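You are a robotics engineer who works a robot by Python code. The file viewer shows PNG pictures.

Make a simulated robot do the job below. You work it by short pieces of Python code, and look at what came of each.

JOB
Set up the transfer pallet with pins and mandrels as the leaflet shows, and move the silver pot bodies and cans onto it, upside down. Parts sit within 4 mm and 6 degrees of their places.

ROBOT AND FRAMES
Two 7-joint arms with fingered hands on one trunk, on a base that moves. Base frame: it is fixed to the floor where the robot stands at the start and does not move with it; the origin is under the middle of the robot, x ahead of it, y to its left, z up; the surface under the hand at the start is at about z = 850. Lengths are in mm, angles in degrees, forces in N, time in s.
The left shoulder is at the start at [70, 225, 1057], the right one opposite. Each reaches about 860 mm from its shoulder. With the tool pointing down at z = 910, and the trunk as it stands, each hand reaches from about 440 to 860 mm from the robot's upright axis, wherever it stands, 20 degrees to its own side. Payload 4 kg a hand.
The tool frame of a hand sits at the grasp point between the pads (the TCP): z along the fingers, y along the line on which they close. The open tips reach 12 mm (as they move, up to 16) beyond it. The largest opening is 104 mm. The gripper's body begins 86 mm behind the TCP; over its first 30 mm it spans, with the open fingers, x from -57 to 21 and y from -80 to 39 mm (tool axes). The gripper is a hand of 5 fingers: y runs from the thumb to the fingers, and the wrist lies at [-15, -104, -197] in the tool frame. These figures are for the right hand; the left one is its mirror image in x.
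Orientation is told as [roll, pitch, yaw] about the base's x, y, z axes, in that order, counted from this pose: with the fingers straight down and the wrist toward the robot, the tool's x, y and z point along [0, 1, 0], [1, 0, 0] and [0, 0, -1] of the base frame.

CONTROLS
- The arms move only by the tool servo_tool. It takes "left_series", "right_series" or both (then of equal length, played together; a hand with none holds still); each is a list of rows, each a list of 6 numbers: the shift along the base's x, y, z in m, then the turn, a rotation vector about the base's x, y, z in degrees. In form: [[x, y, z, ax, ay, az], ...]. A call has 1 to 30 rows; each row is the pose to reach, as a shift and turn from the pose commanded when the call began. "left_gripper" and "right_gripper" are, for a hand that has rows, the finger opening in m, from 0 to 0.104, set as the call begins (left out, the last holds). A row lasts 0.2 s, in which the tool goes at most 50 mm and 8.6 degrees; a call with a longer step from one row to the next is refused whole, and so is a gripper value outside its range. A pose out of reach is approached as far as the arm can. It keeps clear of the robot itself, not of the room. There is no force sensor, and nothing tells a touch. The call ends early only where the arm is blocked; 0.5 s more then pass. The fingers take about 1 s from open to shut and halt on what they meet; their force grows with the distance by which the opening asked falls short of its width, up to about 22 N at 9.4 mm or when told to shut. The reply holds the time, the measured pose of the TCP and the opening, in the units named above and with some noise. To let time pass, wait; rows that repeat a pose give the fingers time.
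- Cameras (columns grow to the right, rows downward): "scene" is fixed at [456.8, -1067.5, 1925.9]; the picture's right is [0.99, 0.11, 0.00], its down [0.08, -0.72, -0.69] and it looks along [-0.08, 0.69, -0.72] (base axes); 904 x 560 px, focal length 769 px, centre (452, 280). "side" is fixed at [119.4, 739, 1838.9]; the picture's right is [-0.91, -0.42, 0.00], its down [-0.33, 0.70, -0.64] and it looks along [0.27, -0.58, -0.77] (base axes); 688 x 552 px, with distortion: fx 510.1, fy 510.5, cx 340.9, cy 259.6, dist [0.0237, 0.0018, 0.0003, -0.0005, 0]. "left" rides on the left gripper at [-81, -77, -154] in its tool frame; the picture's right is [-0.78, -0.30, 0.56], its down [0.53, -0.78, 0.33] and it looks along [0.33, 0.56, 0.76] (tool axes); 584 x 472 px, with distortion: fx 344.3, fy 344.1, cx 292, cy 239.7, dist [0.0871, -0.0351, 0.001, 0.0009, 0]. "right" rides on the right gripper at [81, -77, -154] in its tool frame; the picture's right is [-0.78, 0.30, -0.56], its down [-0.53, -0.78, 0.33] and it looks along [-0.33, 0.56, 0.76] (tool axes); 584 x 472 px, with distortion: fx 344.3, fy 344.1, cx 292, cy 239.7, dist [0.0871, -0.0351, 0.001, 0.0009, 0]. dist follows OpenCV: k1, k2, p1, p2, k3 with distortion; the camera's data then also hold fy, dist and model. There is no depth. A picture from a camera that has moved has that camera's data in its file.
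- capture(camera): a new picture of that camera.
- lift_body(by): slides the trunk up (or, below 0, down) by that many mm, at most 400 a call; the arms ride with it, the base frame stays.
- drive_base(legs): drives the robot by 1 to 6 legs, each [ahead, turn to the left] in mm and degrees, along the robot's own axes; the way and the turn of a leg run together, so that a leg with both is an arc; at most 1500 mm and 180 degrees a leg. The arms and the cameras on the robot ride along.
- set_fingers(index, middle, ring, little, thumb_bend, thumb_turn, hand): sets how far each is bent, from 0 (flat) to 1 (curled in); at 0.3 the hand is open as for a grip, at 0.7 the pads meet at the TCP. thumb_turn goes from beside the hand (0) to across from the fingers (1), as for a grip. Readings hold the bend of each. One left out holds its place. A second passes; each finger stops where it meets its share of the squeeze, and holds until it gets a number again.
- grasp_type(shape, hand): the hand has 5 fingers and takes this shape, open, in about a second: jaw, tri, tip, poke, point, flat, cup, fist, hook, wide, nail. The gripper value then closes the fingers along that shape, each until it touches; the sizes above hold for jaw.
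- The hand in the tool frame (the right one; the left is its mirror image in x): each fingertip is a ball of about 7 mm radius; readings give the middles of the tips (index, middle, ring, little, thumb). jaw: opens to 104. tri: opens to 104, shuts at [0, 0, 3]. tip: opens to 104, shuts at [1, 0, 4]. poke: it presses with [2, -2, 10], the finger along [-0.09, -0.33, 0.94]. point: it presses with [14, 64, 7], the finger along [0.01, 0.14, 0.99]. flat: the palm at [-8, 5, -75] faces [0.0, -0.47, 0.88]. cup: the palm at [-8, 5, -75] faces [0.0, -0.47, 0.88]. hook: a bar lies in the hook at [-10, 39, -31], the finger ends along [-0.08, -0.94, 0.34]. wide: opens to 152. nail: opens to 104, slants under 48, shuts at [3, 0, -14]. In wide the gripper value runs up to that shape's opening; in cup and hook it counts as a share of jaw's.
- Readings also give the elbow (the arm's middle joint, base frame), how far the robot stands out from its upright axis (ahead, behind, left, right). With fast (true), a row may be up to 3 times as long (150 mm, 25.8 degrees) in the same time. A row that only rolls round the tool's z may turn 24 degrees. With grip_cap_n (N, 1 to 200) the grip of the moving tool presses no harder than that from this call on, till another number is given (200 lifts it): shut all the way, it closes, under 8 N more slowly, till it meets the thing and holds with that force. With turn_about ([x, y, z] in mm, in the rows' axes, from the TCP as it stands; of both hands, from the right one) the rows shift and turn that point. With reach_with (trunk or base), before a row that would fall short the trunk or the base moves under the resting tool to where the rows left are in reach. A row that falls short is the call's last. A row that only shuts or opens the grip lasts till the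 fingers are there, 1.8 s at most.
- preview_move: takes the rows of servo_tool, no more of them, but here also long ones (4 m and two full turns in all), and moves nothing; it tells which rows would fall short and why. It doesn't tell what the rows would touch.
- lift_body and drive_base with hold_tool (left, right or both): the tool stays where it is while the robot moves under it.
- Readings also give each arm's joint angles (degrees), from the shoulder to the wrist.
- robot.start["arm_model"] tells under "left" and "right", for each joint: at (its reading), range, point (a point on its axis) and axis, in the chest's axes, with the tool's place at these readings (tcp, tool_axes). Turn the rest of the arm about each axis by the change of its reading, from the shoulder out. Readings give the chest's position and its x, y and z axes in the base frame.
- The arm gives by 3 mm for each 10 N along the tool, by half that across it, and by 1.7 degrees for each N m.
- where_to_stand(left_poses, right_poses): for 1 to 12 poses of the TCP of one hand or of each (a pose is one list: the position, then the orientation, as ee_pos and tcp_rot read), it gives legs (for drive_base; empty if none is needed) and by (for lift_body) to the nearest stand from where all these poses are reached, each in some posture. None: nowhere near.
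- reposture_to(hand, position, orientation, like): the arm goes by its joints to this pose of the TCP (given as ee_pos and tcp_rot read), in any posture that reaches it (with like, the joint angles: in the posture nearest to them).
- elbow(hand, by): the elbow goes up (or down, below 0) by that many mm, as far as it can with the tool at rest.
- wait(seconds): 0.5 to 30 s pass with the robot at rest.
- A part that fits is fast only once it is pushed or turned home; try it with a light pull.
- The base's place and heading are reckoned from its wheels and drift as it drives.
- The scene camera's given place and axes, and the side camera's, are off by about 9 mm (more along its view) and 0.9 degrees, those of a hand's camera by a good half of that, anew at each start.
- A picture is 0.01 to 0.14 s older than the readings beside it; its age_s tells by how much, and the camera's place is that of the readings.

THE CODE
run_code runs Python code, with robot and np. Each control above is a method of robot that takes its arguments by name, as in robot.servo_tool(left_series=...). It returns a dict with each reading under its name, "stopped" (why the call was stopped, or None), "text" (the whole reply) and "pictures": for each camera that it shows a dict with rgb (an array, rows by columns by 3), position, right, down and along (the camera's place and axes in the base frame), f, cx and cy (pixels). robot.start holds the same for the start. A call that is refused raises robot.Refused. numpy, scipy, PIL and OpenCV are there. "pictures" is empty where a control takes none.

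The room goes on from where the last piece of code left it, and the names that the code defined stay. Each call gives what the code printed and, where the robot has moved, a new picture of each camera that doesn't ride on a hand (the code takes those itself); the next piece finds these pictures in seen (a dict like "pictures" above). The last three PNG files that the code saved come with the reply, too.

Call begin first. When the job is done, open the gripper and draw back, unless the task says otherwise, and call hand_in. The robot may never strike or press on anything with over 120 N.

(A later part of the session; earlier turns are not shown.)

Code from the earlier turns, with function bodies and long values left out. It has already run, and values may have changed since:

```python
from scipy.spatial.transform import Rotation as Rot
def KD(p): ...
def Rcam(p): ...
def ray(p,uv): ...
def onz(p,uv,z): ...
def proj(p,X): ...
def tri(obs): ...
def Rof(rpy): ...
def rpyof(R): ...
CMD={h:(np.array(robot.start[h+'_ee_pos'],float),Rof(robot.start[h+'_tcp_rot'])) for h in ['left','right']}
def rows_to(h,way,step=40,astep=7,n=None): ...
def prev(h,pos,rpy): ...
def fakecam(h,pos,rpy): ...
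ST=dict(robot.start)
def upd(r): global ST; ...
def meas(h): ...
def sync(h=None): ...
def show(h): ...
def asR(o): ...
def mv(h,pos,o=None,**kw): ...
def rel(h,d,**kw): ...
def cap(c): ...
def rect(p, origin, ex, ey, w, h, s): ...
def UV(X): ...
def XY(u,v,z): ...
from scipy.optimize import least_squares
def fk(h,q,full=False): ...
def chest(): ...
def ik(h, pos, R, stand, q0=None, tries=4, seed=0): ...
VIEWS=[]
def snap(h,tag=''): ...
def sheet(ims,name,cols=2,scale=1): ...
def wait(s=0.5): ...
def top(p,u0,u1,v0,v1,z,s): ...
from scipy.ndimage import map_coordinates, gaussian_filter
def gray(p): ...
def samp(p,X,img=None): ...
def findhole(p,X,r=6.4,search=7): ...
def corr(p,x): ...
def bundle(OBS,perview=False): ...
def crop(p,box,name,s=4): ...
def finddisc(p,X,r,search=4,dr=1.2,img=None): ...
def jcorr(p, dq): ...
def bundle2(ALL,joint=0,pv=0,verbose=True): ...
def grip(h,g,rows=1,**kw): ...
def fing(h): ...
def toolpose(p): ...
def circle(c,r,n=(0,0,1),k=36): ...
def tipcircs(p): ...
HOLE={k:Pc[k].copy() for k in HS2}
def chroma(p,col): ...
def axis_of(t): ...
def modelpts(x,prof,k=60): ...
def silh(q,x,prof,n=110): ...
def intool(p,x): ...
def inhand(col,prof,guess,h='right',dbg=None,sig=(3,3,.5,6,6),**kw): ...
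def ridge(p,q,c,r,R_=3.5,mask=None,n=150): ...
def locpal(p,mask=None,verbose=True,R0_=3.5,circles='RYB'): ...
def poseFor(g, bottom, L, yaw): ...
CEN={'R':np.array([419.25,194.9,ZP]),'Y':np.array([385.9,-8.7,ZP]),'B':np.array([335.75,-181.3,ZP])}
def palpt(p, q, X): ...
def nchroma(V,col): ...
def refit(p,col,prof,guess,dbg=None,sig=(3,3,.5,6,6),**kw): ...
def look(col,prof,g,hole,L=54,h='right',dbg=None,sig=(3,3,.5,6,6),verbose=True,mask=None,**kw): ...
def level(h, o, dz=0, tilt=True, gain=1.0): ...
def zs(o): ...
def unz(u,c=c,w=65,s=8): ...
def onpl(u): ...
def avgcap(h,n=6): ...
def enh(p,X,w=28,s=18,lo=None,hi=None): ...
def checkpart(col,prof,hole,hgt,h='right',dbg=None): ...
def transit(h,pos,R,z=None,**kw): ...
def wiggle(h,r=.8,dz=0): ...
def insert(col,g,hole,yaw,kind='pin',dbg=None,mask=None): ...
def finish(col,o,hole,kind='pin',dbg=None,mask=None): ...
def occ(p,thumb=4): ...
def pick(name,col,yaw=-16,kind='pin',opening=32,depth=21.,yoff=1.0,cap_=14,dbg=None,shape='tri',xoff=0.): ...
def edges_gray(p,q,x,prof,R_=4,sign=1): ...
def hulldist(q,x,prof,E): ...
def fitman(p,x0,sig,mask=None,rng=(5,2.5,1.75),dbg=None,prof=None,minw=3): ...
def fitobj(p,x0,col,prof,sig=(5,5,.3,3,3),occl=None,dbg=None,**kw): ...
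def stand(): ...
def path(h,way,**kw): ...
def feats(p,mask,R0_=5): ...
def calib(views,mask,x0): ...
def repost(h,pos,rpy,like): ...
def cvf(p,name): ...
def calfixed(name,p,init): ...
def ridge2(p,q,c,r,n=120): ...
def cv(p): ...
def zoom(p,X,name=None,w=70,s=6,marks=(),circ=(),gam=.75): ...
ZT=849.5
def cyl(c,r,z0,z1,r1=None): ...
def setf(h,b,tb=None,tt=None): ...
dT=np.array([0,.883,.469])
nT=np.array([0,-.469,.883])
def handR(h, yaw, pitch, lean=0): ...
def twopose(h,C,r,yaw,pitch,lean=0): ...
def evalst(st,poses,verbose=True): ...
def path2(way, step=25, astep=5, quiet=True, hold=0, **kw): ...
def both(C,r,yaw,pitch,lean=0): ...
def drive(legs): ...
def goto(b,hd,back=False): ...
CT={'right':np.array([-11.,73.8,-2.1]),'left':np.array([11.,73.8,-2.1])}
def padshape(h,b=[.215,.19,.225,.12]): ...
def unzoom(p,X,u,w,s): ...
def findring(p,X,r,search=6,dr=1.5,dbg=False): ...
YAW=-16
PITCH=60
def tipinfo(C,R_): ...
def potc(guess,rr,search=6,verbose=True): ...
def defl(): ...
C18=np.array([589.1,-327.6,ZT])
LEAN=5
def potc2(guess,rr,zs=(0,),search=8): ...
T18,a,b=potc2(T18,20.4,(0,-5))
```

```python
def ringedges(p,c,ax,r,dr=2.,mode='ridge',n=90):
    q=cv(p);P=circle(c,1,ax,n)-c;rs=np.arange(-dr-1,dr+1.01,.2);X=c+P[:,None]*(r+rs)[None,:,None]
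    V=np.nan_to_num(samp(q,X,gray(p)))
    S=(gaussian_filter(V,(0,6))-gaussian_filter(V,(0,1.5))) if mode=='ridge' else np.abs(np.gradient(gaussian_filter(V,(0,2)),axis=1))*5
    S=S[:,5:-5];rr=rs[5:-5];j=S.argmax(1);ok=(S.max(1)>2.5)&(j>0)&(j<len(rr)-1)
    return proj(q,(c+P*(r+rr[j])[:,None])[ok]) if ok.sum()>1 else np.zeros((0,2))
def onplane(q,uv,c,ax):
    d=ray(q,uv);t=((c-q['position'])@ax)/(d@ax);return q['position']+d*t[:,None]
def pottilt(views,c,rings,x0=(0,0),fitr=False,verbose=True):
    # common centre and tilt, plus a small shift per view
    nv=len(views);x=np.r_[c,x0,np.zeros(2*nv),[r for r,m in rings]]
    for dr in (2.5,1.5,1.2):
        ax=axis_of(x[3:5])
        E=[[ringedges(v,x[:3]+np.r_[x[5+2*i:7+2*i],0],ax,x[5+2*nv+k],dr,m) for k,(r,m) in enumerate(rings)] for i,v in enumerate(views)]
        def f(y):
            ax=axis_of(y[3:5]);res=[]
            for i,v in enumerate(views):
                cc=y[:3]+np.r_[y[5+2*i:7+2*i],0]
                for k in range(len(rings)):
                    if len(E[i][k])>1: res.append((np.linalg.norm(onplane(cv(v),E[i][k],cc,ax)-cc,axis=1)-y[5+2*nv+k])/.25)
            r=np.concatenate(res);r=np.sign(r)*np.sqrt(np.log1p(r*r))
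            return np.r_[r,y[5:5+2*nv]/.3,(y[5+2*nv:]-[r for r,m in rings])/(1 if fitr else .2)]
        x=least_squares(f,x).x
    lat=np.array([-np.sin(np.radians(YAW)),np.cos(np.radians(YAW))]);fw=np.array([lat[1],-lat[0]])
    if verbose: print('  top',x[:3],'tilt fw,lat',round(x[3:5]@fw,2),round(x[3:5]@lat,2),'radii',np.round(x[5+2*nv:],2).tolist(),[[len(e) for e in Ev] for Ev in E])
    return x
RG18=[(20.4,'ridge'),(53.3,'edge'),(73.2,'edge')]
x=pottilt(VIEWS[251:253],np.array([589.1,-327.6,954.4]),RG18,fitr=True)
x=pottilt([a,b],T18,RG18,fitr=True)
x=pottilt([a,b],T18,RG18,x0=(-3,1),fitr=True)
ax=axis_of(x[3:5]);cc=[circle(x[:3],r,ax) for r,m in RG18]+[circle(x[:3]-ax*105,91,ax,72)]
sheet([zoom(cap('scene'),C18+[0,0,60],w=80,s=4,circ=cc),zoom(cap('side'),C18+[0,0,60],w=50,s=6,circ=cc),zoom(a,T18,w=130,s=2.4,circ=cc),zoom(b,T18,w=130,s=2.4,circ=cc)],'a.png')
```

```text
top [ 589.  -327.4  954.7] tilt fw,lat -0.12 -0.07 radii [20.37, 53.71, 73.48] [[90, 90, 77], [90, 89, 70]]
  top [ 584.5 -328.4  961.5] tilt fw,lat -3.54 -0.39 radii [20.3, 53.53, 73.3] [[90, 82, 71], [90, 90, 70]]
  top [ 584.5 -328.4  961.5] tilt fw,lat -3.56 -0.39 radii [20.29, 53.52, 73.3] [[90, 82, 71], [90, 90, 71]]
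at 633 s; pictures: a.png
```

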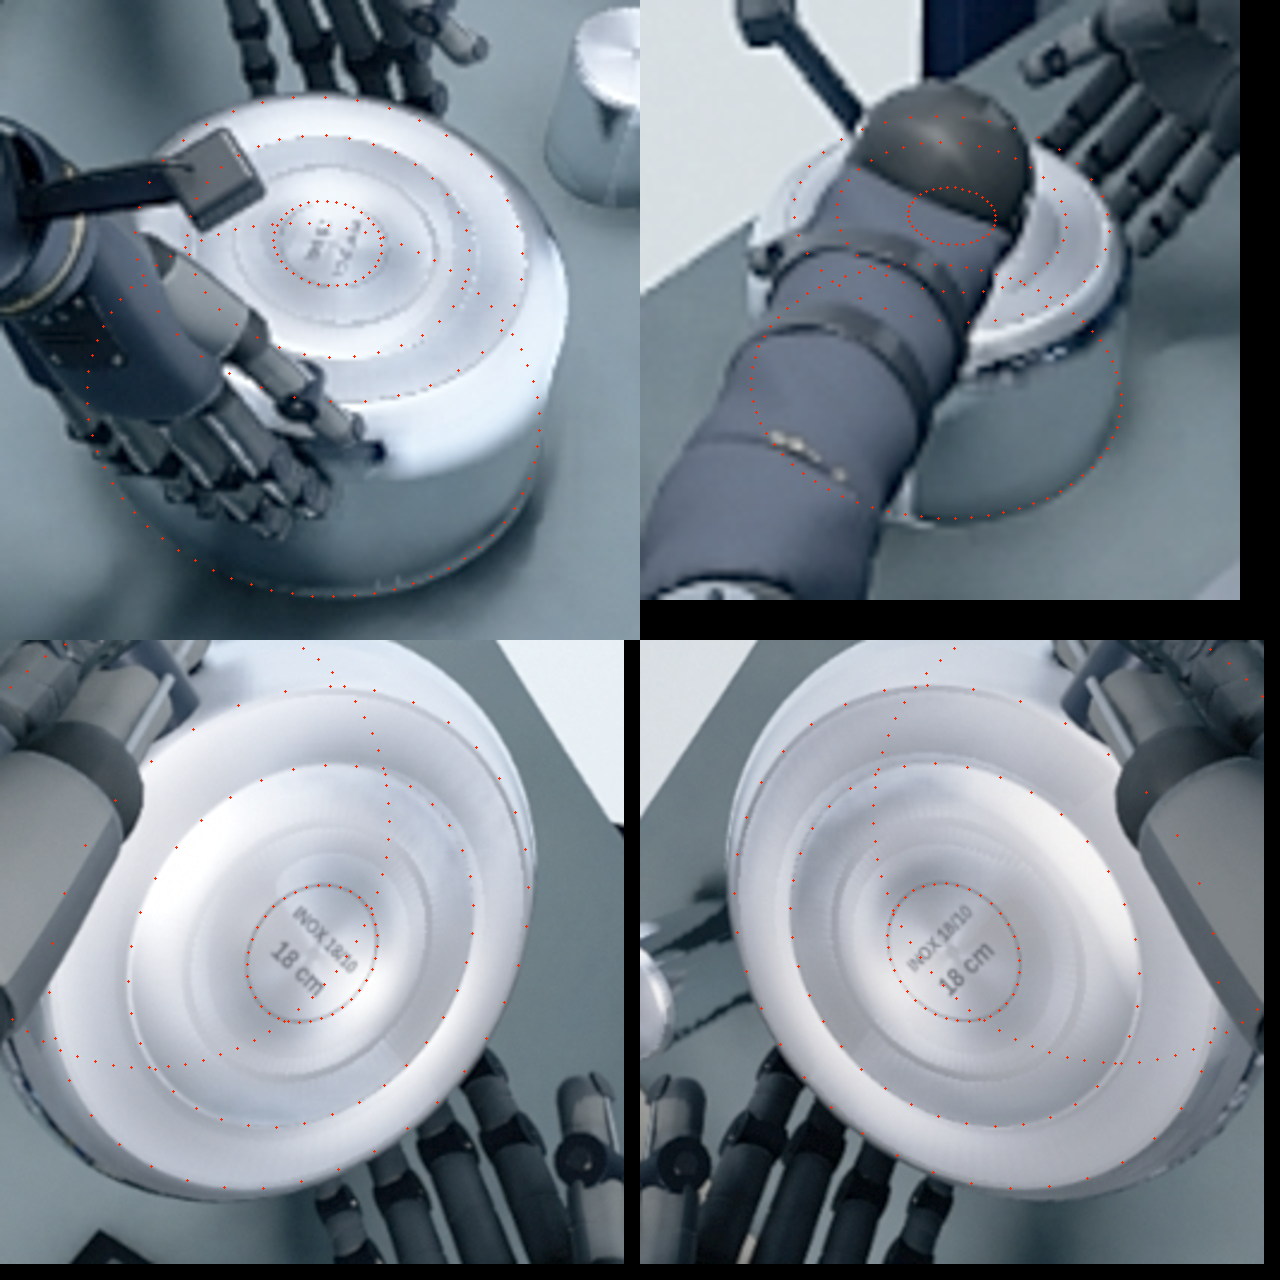

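```python
RG18=[(20.35,'ridge'),(53.6,'edge'),(73.4,'edge')]
def potpose(x,RG=RG18,zs=(0,)):
    T,a,b=potc2(x[:3],RG[0][0],zs);x=pottilt([a,b],T,RG,x0=x[3:5]);return x[:5]
xp=x[:5]
path2([both(C18+[0,0,58+16],81,YAW,PITCH,LEAN)],step=2,tol=20);wait(.5);defl();xp=potpose(xp,zs=(0,5))
```

```text
left dP(fw,lat,z) [ 2.9  8.1 -6.7] dR [2.3, 0.12, 1.53] tips [[-12.1, 95.0, -23.2], [11.3, 105.3, -19.3], [32.0, 96.8, -22.3]]
   right dP(fw,lat,z) [  3.2 -12.2  -5.2] dR [-2.27, 0.47, -1.32] tips [[12.4, 94.6, -22.4], [-10.2, 106.2, -18.9], [-32.3, 97.2, -24.0]]
  pot top [ 582.1 -328.5  965.2] px [324.6 280. ] [254.8 286.6] r 19.85 21.44 score 6.2 4.4 res [ 1.6 -1.7]
  top [ 581.2 -327.1  966. ] tilt fw,lat -7.41 0.48 radii [20.32, 53.61, 73.38] [[90, 85, 70], [90, 89, 67]]
at 635 s; pictures: scene, side
```

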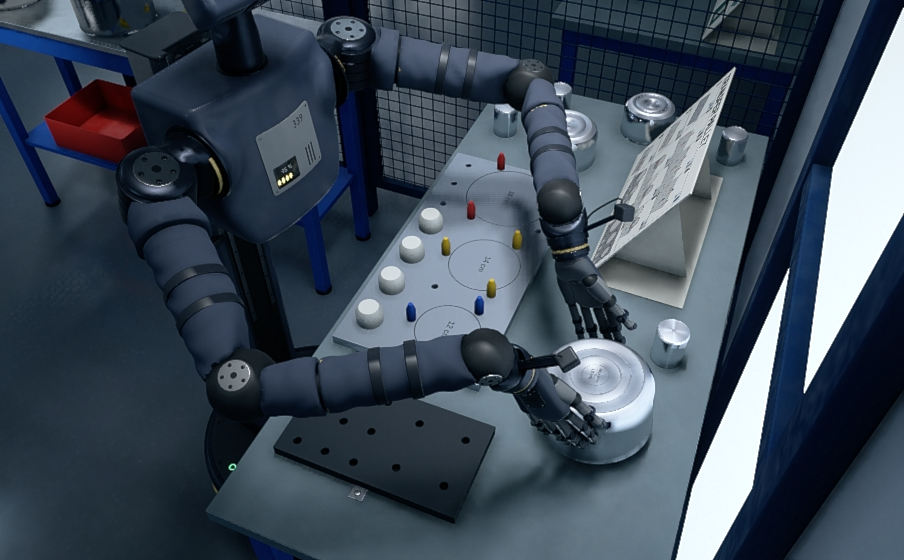

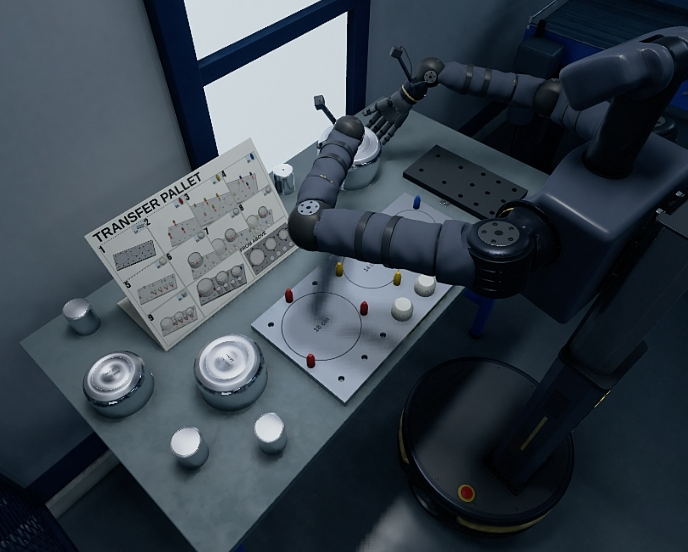

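```python
path2([both(C18+[0,0,58],81,YAW,PITCH,LEAN)],step=2,tol=20);wait(.5);xp=potpose(np.r_[588,-327.5,955.5,-1,0])
path2([both(C18+[0,0,58],106,YAW,PITCH,LEAN)],step=3,tol=20);wait(.5);xp=potpose(xp)
C18=np.r_[xp[:2],ZT]
PITCH=65;LEAN=6
for h in ('left','right'): CT[h]=np.array(ST[h+'_fingertips'][1]);print(CT[h])
fw=np.array([np.cos(np.radians(YAW)),np.sin(np.radians(YAW)),0])
G18=C18+[0,0,62]-1.0*fw
path2([both(G18,106,YAW,PITCH,LEAN)],step=4);wait(.5);tipinfo(C18,90);defl()
path2([both(G18,83,YAW,PITCH,LEAN)],step=3,tol=20);wait(.5);tipinfo(C18,90);defl()
for h in ('left','right'):
    upd(robot.set_fingers(index=.3,ring=.3,hand=h))
wait(1);tipinfo(C18,90);defl();xp=potpose(xp)
for i in range(3): wait(.5);print(ST['left_bend'],ST['right_bend'])
```

```text
pot top [ 588.1 -329.2  953.7] px [331.2 273.9] [245.9 281.4] r 20.19 20.23 score 11.1 9.5 res [ 0.7 -0.7]
  top [ 588.  -329.1  954.1] tilt fw,lat -0.2 -0.13 radii [20.36, 53.69, 73.51] [[90, 84, 73], [90, 90, 75]]
  pot top [ 583.2 -328.   955.8] px [340.  282.2] [240.2 291.2] r 20.48 20.61 score 9.5 8.4 res [ 1.  -1.1]
  top [ 583.1 -327.8  956.1] tilt fw,lat -0.04 -0.19 radii [20.34, 53.6, 73.46] [[90, 88, 73], [90, 88, 73]]
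[  9.7 103.5 -17.6]
[ -9.9 102.4 -16.1]
   left gap to wall [12.  10.7 14.  27.8] h [78.8 59.5 58.4 72.4] fw [ 16.   -0.6 -24.6] bend [0.0, 0.0, 0.0] arm defl -2.1 rot [ 0.2 -0.3  0.3]
   right gap to wall [17.6 15.  19.3 33.5] h [78.8 58.  57.7 70.4] fw [ 15.3  -1.3 -23.8] bend [0.0, 0.0, 0.0] arm defl -1.9 rot [-0.   0.1 -0. ]
   left dP(fw,lat,z) [ 0.4 -2.1 -1.1] dR [0.31, -0.26, 0.28] tips [[-12.6, 96.6, -23.9], [10.6, 106.1, -19.9], [32.8, 97.8, -24.0]]
   right dP(fw,lat,z) [ 0.2 -1.9 -1.3] dR [-0.06, 0.07, -0.01] tips [[12.4, 95.6, -24.9], [-11.4, 106.0, -18.9], [-32.0, 98.2, -24.1]]
   left gap to wall [-2.4 -1.9 -1.2 14. ] h [79.1 59.3 60.1 73.4] fw [ 14.4  -1.3 -26. ] bend [0.0, 0.0, 0.0] arm defl 3.5 rot [ 1.5 -0.6  1. ]
   right gap to wall [-0.7 -2.   1.1 16.4] h [79.3 58.7 58.9 71.7] fw [ 14.9  -0.9 -24.2] bend [0.0, 0.0, 0.0] arm defl -4.6 rot [-0.9  0.5 -0.5]
   left dP(fw,lat,z) [ 0.5  3.5 -1.6] dR [1.57, -0.2, 0.98] tips [[-11.6, 97.1, -24.9], [11.0, 108.1, -21.9], [33.0, 96.7, -23.9]]
   right dP(fw,lat,z) [ 0.7 -4.6 -1.1] dR [-1.03, 0.22, -0.51] tips [[12.0, 96.2, -25.0], [-11.0, 107.3, -20.1], [-32.0, 98.2, -24.1]]
   left gap to wall [-5.9 -6.6 -9.2 15.1] h [77.5 57.5 60.9 70.9] fw [ 15.   -0.9 -21.4] bend [0.03, 0.02, 0.06] arm defl 5.4 rot [ 2.2 -0.5  0.9]
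   right gap to wall [ 1.5  1.5 -0.5 22.5] h [77.6 57.  60.7 68.7] fw [ 13.4   0.5 -20.9] bend [0.01, 0.01, 0.05] arm defl -10.4 rot [-2.   0.9 -1. ]
   left dP(fw,lat,z) [ 3.3  5.4 -5. ] dR [2.21, 0.13, 0.91] tips [[-10.5, 92.7, -20.1], [12.3, 103.4, -15.8], [29.5, 90.5, -15.8]]
   right dP(fw,lat,z) [  1.5 -10.4  -5.4] dR [-2.16, 0.31, -0.99] tips [[11.0, 92.2, -21.3], [-9.3, 104.8, -16.6], [-27.2, 91.8, -17.7]]
  pot top [ 585.7 -333.3  955.1] px [336.  268.6] [242.9 276.2] r 20.13 20.17 score 10.6 9.4 res [ 0.2 -0.2]
  top [ 585.6 -333.2  955.1] tilt fw,lat -0.08 -0.14 radii [20.26, 53.4, 73.08] [[90, 87, 72], [90, 89, 72]]
[0.03, 0.02, 0.07, 0.0, 0.32, 0.0] [0.01, 0.0, 0.05, 0.0, 0.7, 0.0]
[0.03, 0.02, 0.07, 0.0, 0.32, 0.0] [0.01, 0.01, 0.05, 0.0, 0.7, 0.0]
[0.03, 0.02, 0.07, 0.0, 0.32, 0.0] [0.01, 0.01, 0.05, 0.0, 0.7, 0.0]
at 650 s; pictures: scene, side
```

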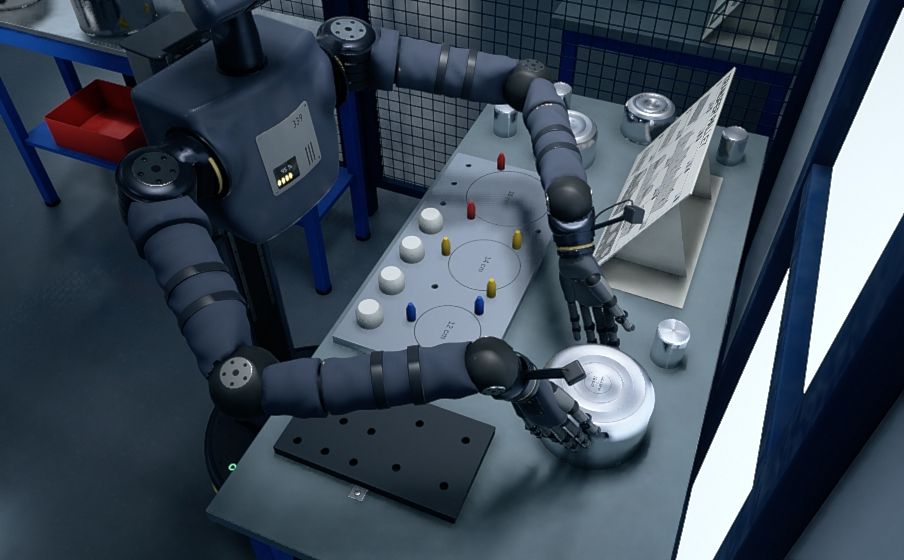

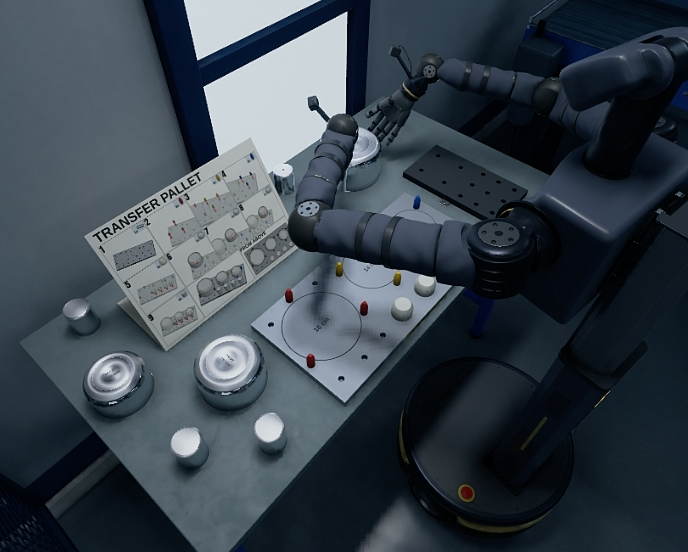

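```python
for dz in (6,12):
    path2([both(G18+[0,0,dz],82,YAW,PITCH,LEAN)],step=2,tol=20);wait(.5);defl();xp=potpose(xp,zs=(0,5));print(ST['left_bend'],ST['right_bend'])
```

```text
left dP(fw,lat,z) [ 2.5  8.4 -6.5] dR [2.17, 0.17, 1.02] tips [[-8.7, 91.8, -18.9], [11.3, 103.4, -17.2], [30.0, 90.9, -15.6]]
   right dP(fw,lat,z) [  2.  -10.4  -5.2] dR [-2.15, 0.62, -0.97] tips [[11.0, 93.7, -21.5], [-9.4, 104.2, -18.2], [-28.6, 93.0, -18.9]]
  pot top [ 585.9 -332.   958. ] px [335.1 268.6] [244.3 274.1] r 20.07 20.2 score 10.4 8.7 res [ 1.2 -1.1]
  top [ 585.9 -332.   958.3] tilt fw,lat 1.58 -0.31 radii [20.35, 53.6, 73.41] [[90, 87, 73], [90, 90, 71]]
[0.03, 0.02, 0.07, 0.0, 0.32, 0.0] [0.01, 0.01, 0.05, 0.0, 0.7, 0.0]
   left dP(fw,lat,z) [ 3.2  8.2 -5.6] dR [2.17, 0.3, 1.0] tips [[-9.8, 91.6, -19.6], [12.6, 103.4, -17.6], [30.0, 90.9, -15.6]]
   right dP(fw,lat,z) [  3.  -11.7  -6.5] dR [-2.2, 0.64, -0.91] tips [[11.7, 94.3, -22.0], [-10.4, 104.7, -19.4], [-28.6, 93.0, -18.9]]
  pot top [ 587.8 -334.6  961. ] px [336.  265.8] [244.6 271.1] r 19.94 19.91 score 7.3 6.4 res [ 1.  -0.9]
  top [ 588.  -334.5  961.3] tilt fw,lat 4.71 -0.2 radii [20.4, 53.77, 73.56] [[89, 89, 67], [89, 90, 69]]
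[0.03, 0.02, 0.07, 0.0, 0.32, 0.0] [0.02, 0.0, 0.04, 0.0, 0.7, 0.0]
at 653 s; pictures: scene, side
```

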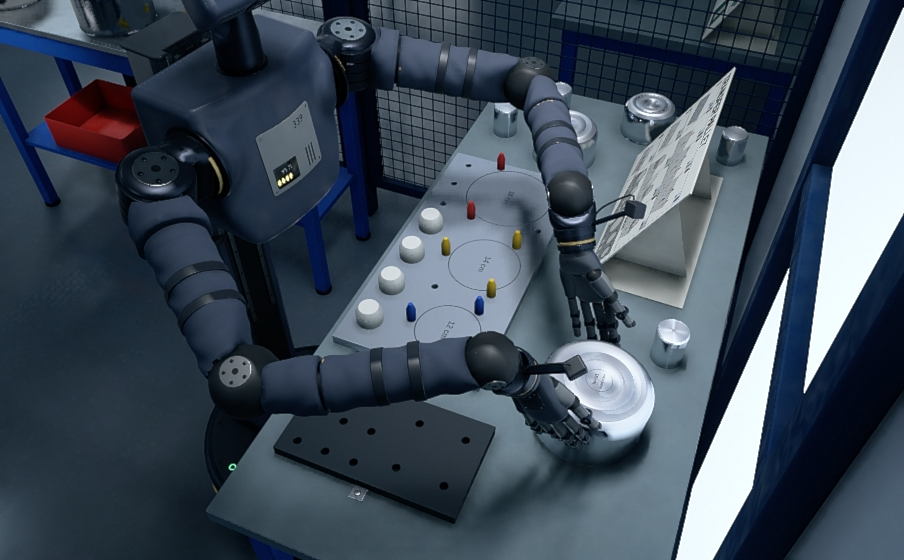

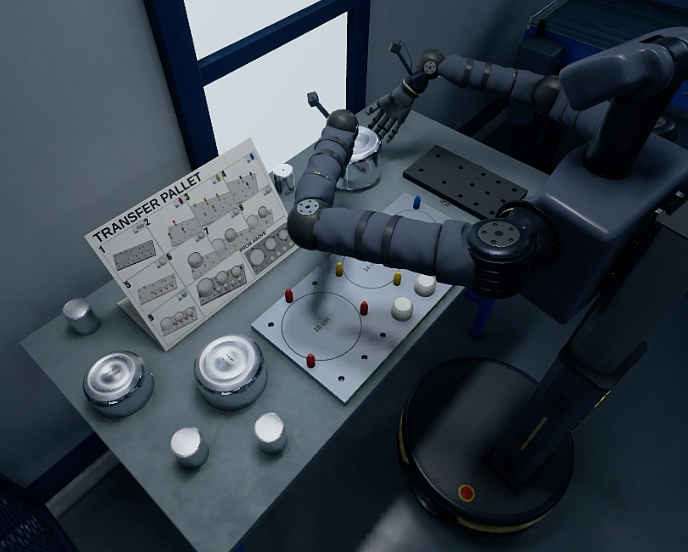

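```python
path2([both(G18+[0,0,1],82,YAW,PITCH,LEAN)],step=2,tol=20);wait(.5);xp=potpose(np.r_[585.7,-333,955.5,0,0])
path2([both(G18+[0,0,1],90,YAW,PITCH,LEAN)],step=3,tol=20)
for h in ('left','right'): upd(robot.grasp_type(shape='flat',hand=h))
path2([both(G18+[0,0,1],108,YAW,PITCH,LEAN)],step=3,tol=20);wait(.5);xp=potpose(xp)
C18=np.r_[xp[:2],ZT];lat=np.array([-fw[1],fw[0],0])
G18=C18+[0,0,63]+1.5*fw+2*lat;LEAN=8
path2([both(G18,108,YAW,PITCH,LEAN)],step=4);wait(.5);tipinfo(C18,90)
path2([both(G18,82,YAW,PITCH,LEAN)],step=3,tol=20);wait(.5);tipinfo(C18,90)
for h in ('right','left'): upd(robot.set_fingers(index=.3,ring=.3,hand=h))
for r_ in (76,70):
    path2([both(G18,r_,YAW,PITCH,LEAN)],step=2,tol=32);wait(.5);xp=potpose(xp);tipinfo(np.r_[xp[:2],ZT],90);defl()
```

```text
pot top [ 584.8 -333.2  956. ] px [335.2 269.3] [244.9 274.9] r 20.3 20.33 score 11.3 9.5 res [ 2.2 -2.1]
  top [ 584.8 -333.1  955.9] tilt fw,lat -0.15 -0.12 radii [20.26, 53.44, 73.09] [[90, 86, 75], [90, 90, 74]]
  pot top [ 585.5 -330.   954. ] px [344.1 273.7] [234.1 283.1] r 20.1 20.33 score 9.7 7.8 res [-0.1  0.1]
  top [ 585.3 -330.   954.3] tilt fw,lat -0.15 -0.45 radii [20.38, 53.6, 73.52] [[90, 88, 71], [90, 89, 74]]
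   left gap to wall [18.4 15.8 19.2 32.9] h [80.6 61.  59.8 73.8] fw [ 17.8   3.8 -21.2] bend [0.0, 0.0, 0.0] arm defl -0.0 rot [ 0.  -0.5  0.2]
   right gap to wall [18.3 13.6 17.1 32.5] h [78.3 59.5 57.2 70.8] fw [ 16.8   0.7 -22.4] bend [0.0, 0.0, 0.0] arm defl -0.4 rot [-0.2  0.1 -0. ]
   left gap to wall [-0.9 -1.9 -1.4 13.2] h [80.4 60.2 59.5 73.5] fw [ 18.7   4.2 -20.9] bend [0.0, 0.0, 0.0] arm defl 3.2 rot [ 1.1 -0.8  0.7]
   right gap to wall [-0.8 -1.1 -0.8 14.1] h [79.6 59.5 59.2 72.4] fw [ 17.4   2.  -22.4] bend [0.0, 0.0, 0.0] arm defl -4.8 rot [-1.2  0.4 -0.5]
  pot top [ 583.8 -333.6  954.5] px [329.2 271.4] [256.5 274.6] r 20.35 20.4 score 10.5 9.8 res [ 0.2 -0.2]
  top [ 583.7 -333.5  954.8] tilt fw,lat -0.13 -0.02 radii [20.34, 53.64, 73.35] [[90, 87, 75], [90, 90, 65]]
   left gap to wall [-0.9 -1.6 -3.  18.2] h [78.1 58.6 61.  71.4] fw [ 18.7   1.9 -19.9] bend [0.02, 0.02, 0.05] arm defl 9.1 rot [ 2.6 -1.   1.2]
   right gap to wall [-2.8  2.2 -3.  12.9] h [77.8 59.9 60.4 71.7] fw [ 18.3   3.  -21. ] bend [0.0, 0.0, 0.0] arm defl -12.2 rot [-2.5  0.8 -1.2]
   left dP(fw,lat,z) [ 1.8  9.1 -5.6] dR [2.79, -0.21, 1.2] tips [[-12.1, 94.1, -20.0], [11.4, 104.2, -16.9], [30.1, 92.2, -18.1]]
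   right dP(fw,lat,z) [  1.1 -12.2  -3.4] dR [-2.62, 0.11, -1.22] tips [[11.7, 97.7, -24.1], [-9.7, 109.3, -26.5], [-31.3, 96.7, -23.7]]
  pot top [ 585.3 -332.8  955.7] px [326.6 270.8] [257.8 274.6] r 20.51 20.43 score 11.3 9.4 res [ 0.6 -0.7]
  top [ 585.4 -332.6  955.9] tilt fw,lat -0.2 0.16 radii [20.34, 53.68, 73.36] [[90, 89, 70], [90, 88, 66]]
   left gap to wall [-1.3 -1.8 -2.3 16.7] h [81.2 61.5 62.6 74.3] fw [ 18.1   1.8 -20.4] bend [0.01, 0.01, 0.04] arm defl 13.8 rot [ 3.3 -0.9  1.7]
   right gap to wall [-3.7  1.  -3.8 11.2] h [79.7 61.1 60.  72.7] fw [ 17.5   3.5 -20.9] bend [0.0, 0.0, 0.0] arm defl -14.4 rot [-3.3  0.9 -1.6]
   left dP(fw,lat,z) [ 3.5 13.8 -3.5] dR [3.46, 0.05, 1.69] tips [[-12.2, 94.1, -21.3], [10.9, 104.6, -18.0], [30.5, 94.0, -19.7]]
   right dP(fw,lat,z) [  3.1 -14.4  -3.2] dR [-3.37, -0.04, -1.62] tips [[10.8, 96.7, -25.1], [-9.7, 109.3, -26.5], [-32.3, 97.9, -23.8]]
at 671 s; pictures: scene, side
```

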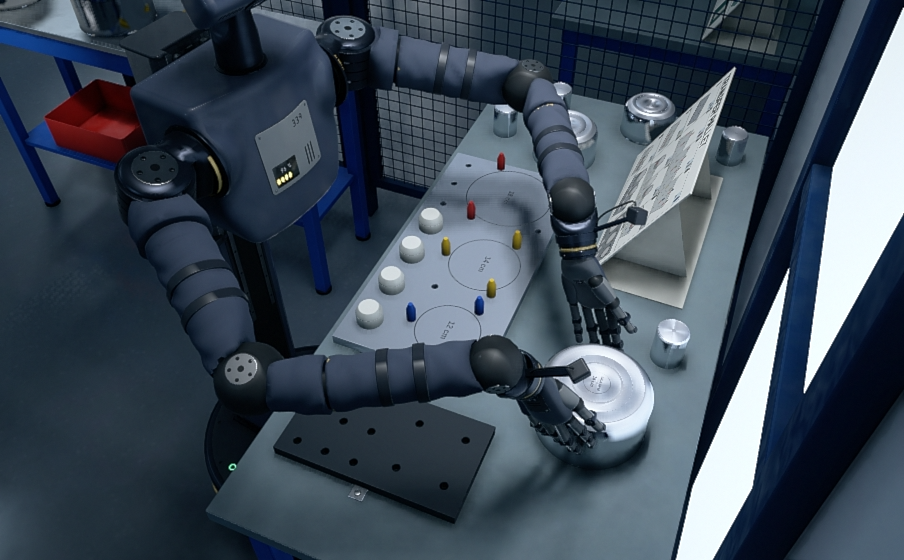

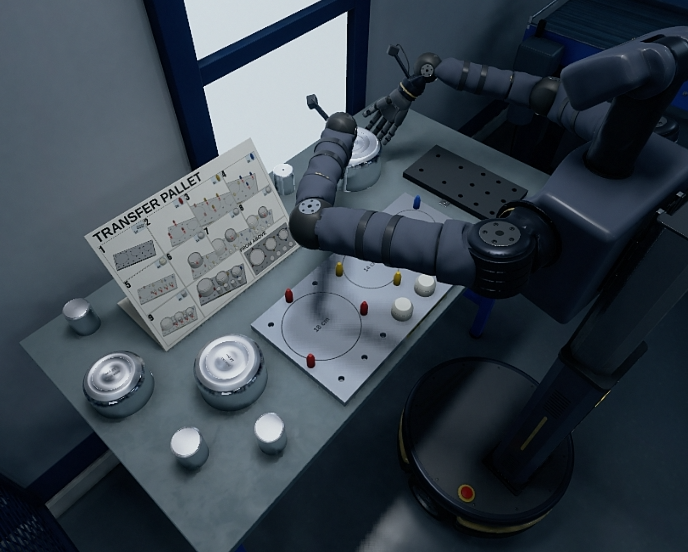

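```python
RSQ=68
for dz in (6,12):
    path2([both(G18+[0,0,dz],RSQ,YAW,PITCH,LEAN)],step=2,tol=32);wait(.5);defl();xp=potpose(xp,zs=(0,5));print(ST['left_bend'],ST['right_bend'])
```

```text
left dP(fw,lat,z) [ 3.9 12.6 -8.2] dR [3.4, 0.19, 1.78] tips [[-10.7, 94.1, -21.5], [10.7, 105.0, -18.8], [30.5, 94.0, -19.7]]
   right dP(fw,lat,z) [  4.9 -16.5  -5. ] dR [-3.25, 0.35, -1.73] tips [[11.0, 98.4, -27.1], [-10.0, 110.3, -27.3], [-33.2, 98.7, -26.2]]
  pot top [ 585.5 -334.6  957.7] px [325.1 270.4] [260.6 272.2] r 19.86 20.16 score 10.8 10.5 res [ 1.4 -1.5]
  top [ 585.5 -334.5  957.9] tilt fw,lat -0.68 -0.88 radii [20.33, 53.53, 73.41] [[90, 87, 70], [90, 90, 68]]
[0.01, 0.0, 0.03, 0.0, 0.32, 0.0] [0.0, 0.0, 0.0, 0.0, 0.7, 0.0]
   left dP(fw,lat,z) [ 4.4 12.6 -8. ] dR [3.42, 0.23, 1.7] tips [[-10.7, 94.1, -21.5], [10.7, 105.0, -18.8], [30.5, 94.0, -19.7]]
   right dP(fw,lat,z) [  3.5 -15.6  -6.2] dR [-3.23, 0.41, -1.63] tips [[11.0, 98.4, -27.1], [-10.0, 110.3, -27.3], [-33.5, 100.4, -26.7]]
  pot top [ 585.1 -334.4  963.5] px [325.  270.2] [260.7 271.8] r 20.23 20.48 score 10.6 10.4 res [ 0.5 -0.5]
  top [ 585.  -334.5  963.6] tilt fw,lat -0.61 -0.85 radii [20.27, 53.48, 73.22] [[90, 85, 75], [90, 89, 70]]
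[0.01, 0.0, 0.03, 0.0, 0.32, 0.0] [0.0, 0.0, 0.0, 0.0, 0.7, 0.0]
at 674 s; pictures: scene, side
```

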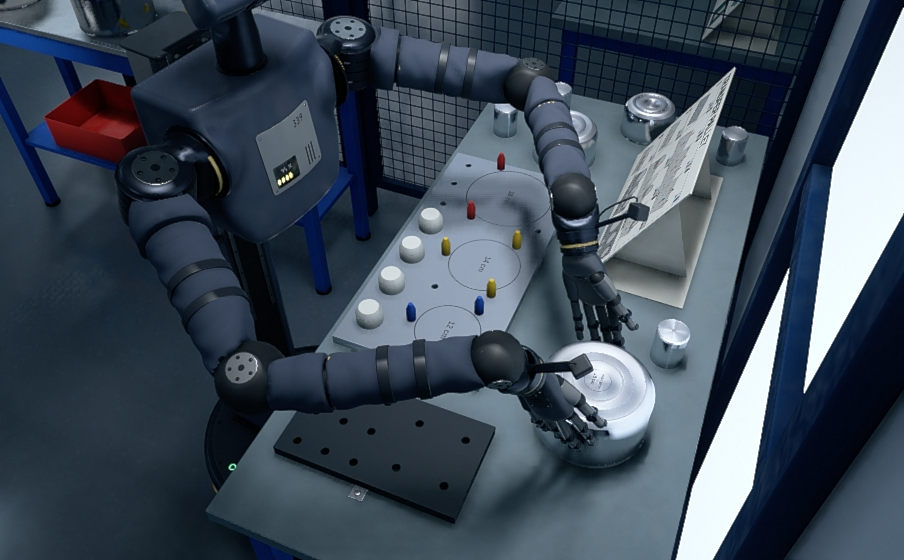

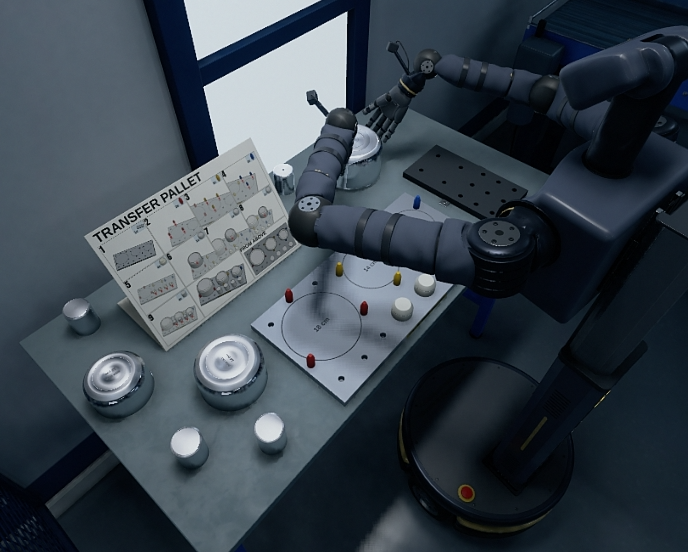

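```python
wait(4);xp=potpose(xp);defl()
G=G18+[0,0,16]
path2([both(G,RSQ,YAW,PITCH,LEAN),both(G-40*fw,RSQ,YAW,PITCH,LEAN),both(G-10*fw,RSQ,YAW-8,PITCH,LEAN),both(G,RSQ,YAW,PITCH,LEAN)],step=12,astep=3,tol=32);wait(.5)
xp=potpose(xp,zs=(0,4));defl()
```

```text
pot top [ 585.1 -334.4  963.3] px [324.9 270.3] [260.6 271.7] r 20.14 20.41 score 10.3 10.0 res [ 0.6 -0.6]
  top [ 585.  -334.3  963.4] tilt fw,lat -0.59 -0.88 radii [20.28, 53.48, 73.25] [[90, 86, 75], [90, 89, 66]]
   left dP(fw,lat,z) [ 4.4 12.7 -8.1] dR [3.43, 0.23, 1.71] tips [[-10.7, 94.1, -21.5], [10.7, 105.0, -18.8], [30.5, 94.0, -19.7]]
   right dP(fw,lat,z) [  3.5 -15.5  -6.4] dR [-3.24, 0.41, -1.63] tips [[11.0, 98.4, -27.1], [-10.0, 110.3, -27.3], [-33.5, 100.4, -26.7]]
  pot top [ 584.6 -335.7  966.7] px [324.2 269.8] [262.3 270.2] r 20.28 20.38 score 10.4 10.6 res [ 1.5 -1.5]
  top [ 584.6 -335.7  967. ] tilt fw,lat -0.8 -0.7 radii [20.36, 53.71, 73.35] [[89, 88, 71], [90, 89, 68]]
   left dP(fw,lat,z) [ 3.5 12.6 -6.6] dR [3.12, 0.31, 1.62] tips [[-10.7, 94.1, -21.5], [10.7, 105.0, -18.8], [30.5, 94.0, -19.7]]
   right dP(fw,lat,z) [  4.4 -15.1  -6.7] dR [-3.34, 0.49, -1.67] tips [[10.5, 98.4, -28.3], [-9.3, 111.3, -27.7], [-33.7, 99.5, -27.0]]
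at 681 s; pictures: scene, side
```

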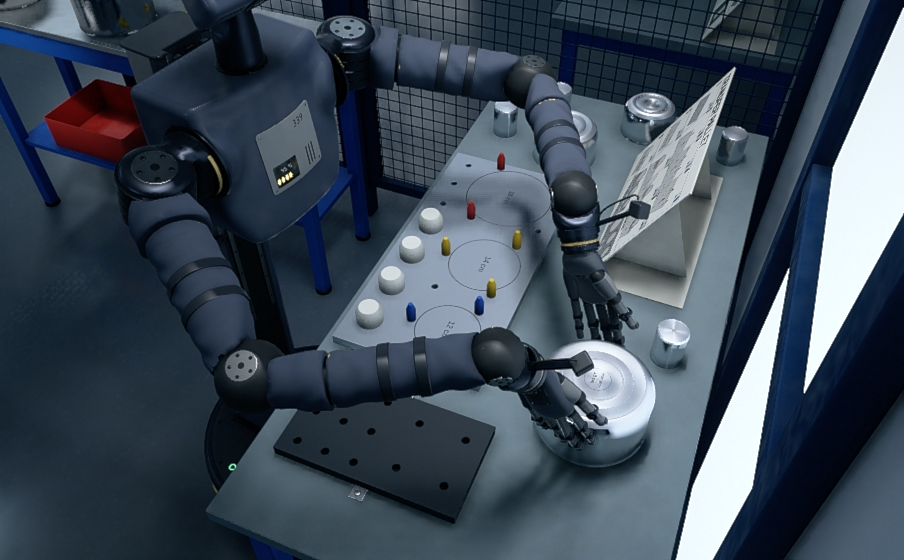

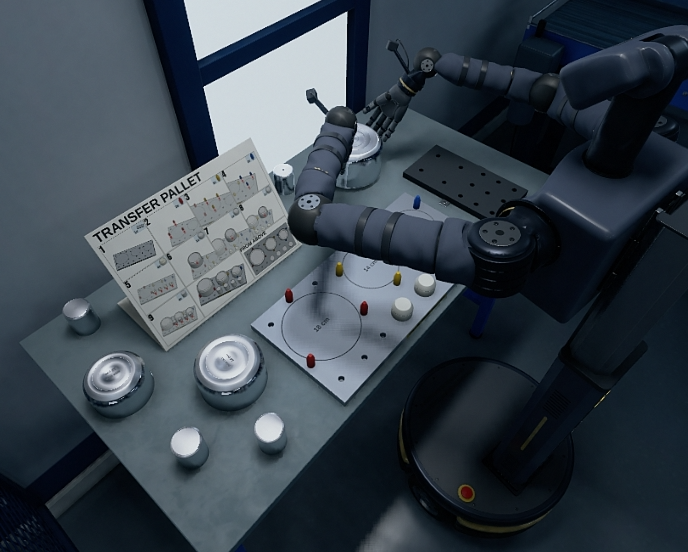

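```python
RSQ=65
path2([both(G,RSQ,YAW,PITCH,LEAN)],step=1.5,tol=35);wait(.5);xp=potpose(xp);defl()
def base_move(fn):
    # run a trunk/base move and carry the commanded poses along
    global G,YAW,xp
    s0=stand();c0=np.array(ST['chest position']);r=upd(fn());wait(1);s1=stand()
    dh=s1[2]-s0[2];Rz=Rot.from_euler('z',dh,degrees=True).as_matrix();dz=ST['chest position'][2]-c0[2]
    T=lambda P:Rz@(np.array(P)-[s0[0],s0[1],0])+[s1[0],s1[1],dz]
    for h in CMD: CMD[h]=(T(CMD[h][0]),Rz@CMD[h][1])
    G=T(G);YAW+=dh;xp=np.r_[T(xp[:3]),Rz[:2,:2]@xp[3:5]];print('stopped',r['stopped'],s1,'G',G,'yaw',YAW)
base_move(lambda:robot.lift_body(by=80));xp=potpose(xp,zs=(0,-5));defl()
```

```text
pot top [ 585.3 -336.5  966.7] px [323.9 270.3] [263.  269.7] r 20.24 20.35 score 10.9 10.7 res [ 0.3 -0.3]
  top [ 585.3 -336.5  966.8] tilt fw,lat -0.83 -0.53 radii [20.31, 53.53, 73.28] [[90, 88, 74], [90, 88, 67]]
   left dP(fw,lat,z) [ 5.9 13.1 -7.8] dR [3.9, 0.23, 1.76] tips [[-10.7, 93.8, -21.6], [10.7, 105.0, -18.8], [30.8, 94.6, -21.3]]
   right dP(fw,lat,z) [  4.1 -17.5  -7. ] dR [-3.69, 0.45, -1.8] tips [[11.1, 100.2, -28.2], [-9.3, 111.3, -27.7], [-32.8, 100.7, -27.6]]
stopped None (-43.4, -23.6, -25.3, 1288.2) G [ 587.3 -328.5 1005.8] yaw -16.0
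  pot top [ 584.8 -335.7 1046.5] px [324.  269.8] [263.5 269.6] r 20.67 20.59 score 9.5 8.0 res [ 0.8 -0.9]
  top [ 584.7 -335.6 1046.8] tilt fw,lat -0.79 -0.12 radii [20.35, 53.65, 73.59] [[90, 89, 76], [90, 89, 71]]
   left dP(fw,lat,z) [ 4.3 14.4 -4.1] dR [3.95, 0.17, 1.75] tips [[-10.7, 93.8, -21.6], [10.7, 105.0, -18.8], [29.7, 94.5, -20.9]]
   right dP(fw,lat,z) [  4.1 -16.5  -4.4] dR [-3.65, 0.5, -1.73] tips [[11.0, 99.7, -28.4], [-9.3, 111.3, -27.7], [-32.8, 100.7, -27.6]]
at 684 s; pictures: scene, side
```

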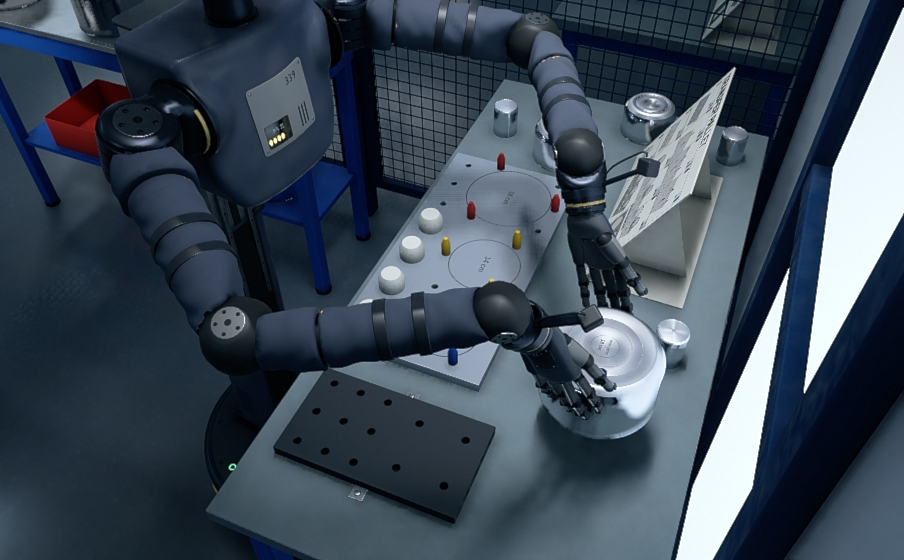

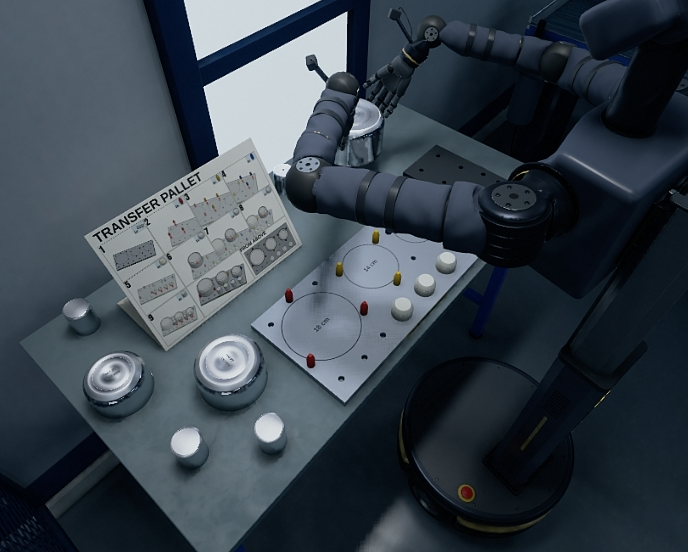

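```python
def rb(ahead,left,z):
    s=stand();c,s_=np.cos(np.radians(s[2])),np.sin(np.radians(s[2]));return np.array([s[0]+c*ahead-s_*left,s[1]+s_*ahead+c*left,z])
def carry(Gn,yaw,step=12,astep=2.5,check=True):
    global G,YAW,xp
    Gn=np.array(Gn,float);k=max(1,int(np.ceil(max(np.linalg.norm(Gn-G)/step,abs(yaw-YAW)/astep))));k=k+2 if k>3 else k
    ss=np.linspace(0,1,k+1)[1:];ss=.5*ss+.5*(1-np.cos(np.pi*ss))/2
    path2([both(G+(Gn-G)*s,RSQ,YAW+(yaw-YAW)*s,PITCH,LEAN) for s in ss],step=30,astep=6,tol=36)
    Rz=Rot.from_euler('z',yaw-YAW,degrees=True).as_matrix();xp=np.r_[Gn+Rz@(xp[:3]-G),Rz[:2,:2]@xp[3:5]];G=Gn;YAW=yaw
    if check: wait(.5);xp=potpose(xp,RG);defl();print('  q',ST['left_joint angles'],ST['right_joint angles'])
RG=RG18
w=both(G,RSQ,YAW,PITCH,LEAN);print([np.round(w[h][0]-CMD[h][0],2).tolist() for h in w])
carry(rb(622,20,G[2]),-32)
base_move(lambda:robot.drive_base(legs=[[-160,0]]));xp=potpose(xp);defl()
```

```text
[[0.0, 0.0, 0.0], [0.0, 0.0, 0.0]]
  pot top [ 523.2 -276.2 1046.2] px [323.7 268. ] [265.1 270.5] r 20.12 20.52 score 8.6 8.2 res [ 0.9 -0.9]
  top [ 523.2 -276.1 1046.6] tilt fw,lat -1.0 -1.44 radii [20.35, 53.61, 73.52] [[90, 90, 70], [90, 85, 69]]
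   left dP(fw,lat,z) [ 2.7 14.8 -4.1] dR [3.69, 0.31, 2.08] tips [[-11.6, 95.6, -22.0], [10.9, 107.5, -19.4], [29.7, 94.5, -20.9]]
   right dP(fw,lat,z) [  4.8 -14.9  -4.3] dR [-3.82, 0.42, -1.69] tips [[11.0, 99.7, -28.4], [-9.8, 111.8, -29.2], [-32.8, 100.7, -27.6]]
  q [79.2, 41.7, -83.0, 95.1, -93.1, 53.5, -51.5] [71.0, 35.5, -73.7, 101.9, 64.3, -62.1, 155.5]
stopped None (-187.1, 48.2, -25.4, 1291.0) G [ 383.4 -200.5 1005.6] yaw -32.099999999999994
  pot top [ 378.7 -208.6 1046.5] px [323.5 268. ] [265.  270.4] r 20.24 20.53 score 7.9 8.3 res [ 0.6 -0.6]
  top [ 378.6 -208.6 1046.8] tilt fw,lat -1.02 -1.21 radii [20.36, 53.51, 73.49] [[79, 90, 73], [85, 85, 71]]
   left dP(fw,lat,z) [ 4.5 12.2 -3. ] dR [3.73, 0.33, 2.08] tips [[-11.6, 95.6, -22.0], [10.9, 107.5, -19.4], [29.7, 94.5, -20.9]]
   right dP(fw,lat,z) [  5.8 -17.5  -4.3] dR [-3.78, 0.38, -1.65] tips [[11.0, 99.7, -28.4], [-9.8, 111.8, -29.2], [-32.8, 100.7, -27.6]]
at 690 s; pictures: scene, side
```

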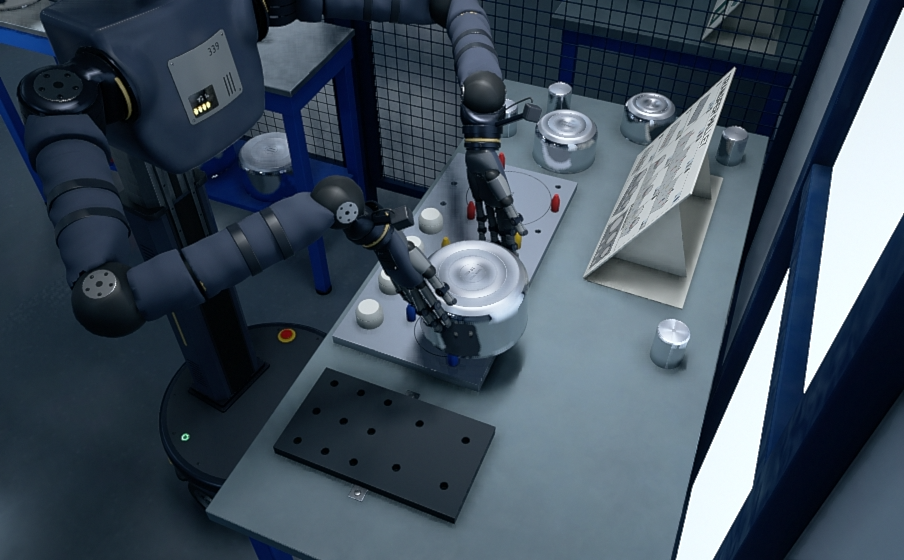

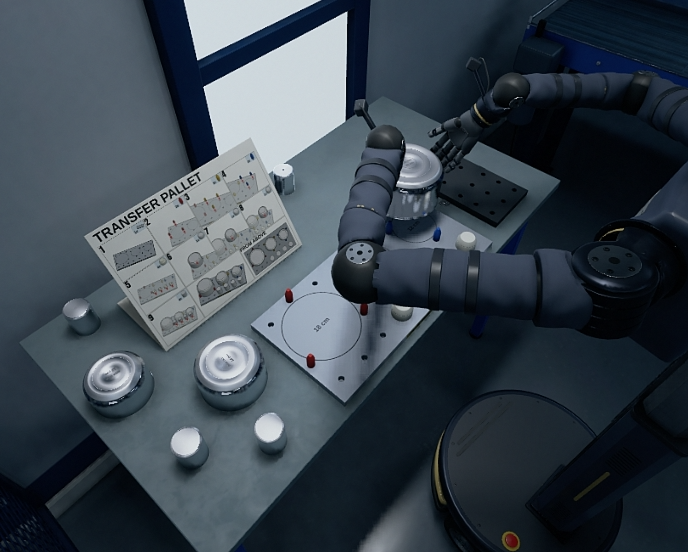

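```python
base_move(lambda:robot.drive_base(legs=[[0,36]]));xp=potpose(xp);defl()
a,b=VIEWS[-2:]
cc=[circle(CEN['R'],89.25,k=72)]+[circle(HOLE[k]+[0,0,40],3.7,k=12) for k in HOLE if k[0] in 'RYB']+[circle(HOLE[k],6.5,k=12) for k in HOLE if k[0]=='d']+[circle(HOLE[k]+[0,0,33],18,k=20) for k in HOLE if k[0]=='M']
sheet([zoom(v,xp[:3],w=230,s=1.4,circ=cc) for v in (a,b)],'a.png')
```

```text
stopped None (-188.3, 44.5, 10.6, 1291.2) G [ 419.4  178.6 1005.8] yaw 3.9000000000000057
  pot top [ 422.8  173.7 1048.1] px [323.9 267.4] [264.9 270.2] r 20.28 20.43 score 7.2 9.2 res [ 0.9 -0.9]
  top [ 422.8  173.7 1048. ] tilt fw,lat -1.14 -1.04 radii [20.26, 53.46, 73.18] [[90, 89, 59], [90, 72, 72]]
   left dP(fw,lat,z) [ 6.4 15.7 -2.5] dR [3.72, 0.18, 2.06] tips [[-11.6, 95.6, -22.0], [10.9, 107.5, -19.4], [29.7, 94.5, -20.9]]
   right dP(fw,lat,z) [  8.8 -12.   -5. ] dR [-3.77, 0.27, -1.53] tips [[11.0, 99.7, -28.4], [-9.8, 111.8, -29.2], [-32.8, 100.7, -27.6]]
at 693 s; pictures: scene, side, a.png
```

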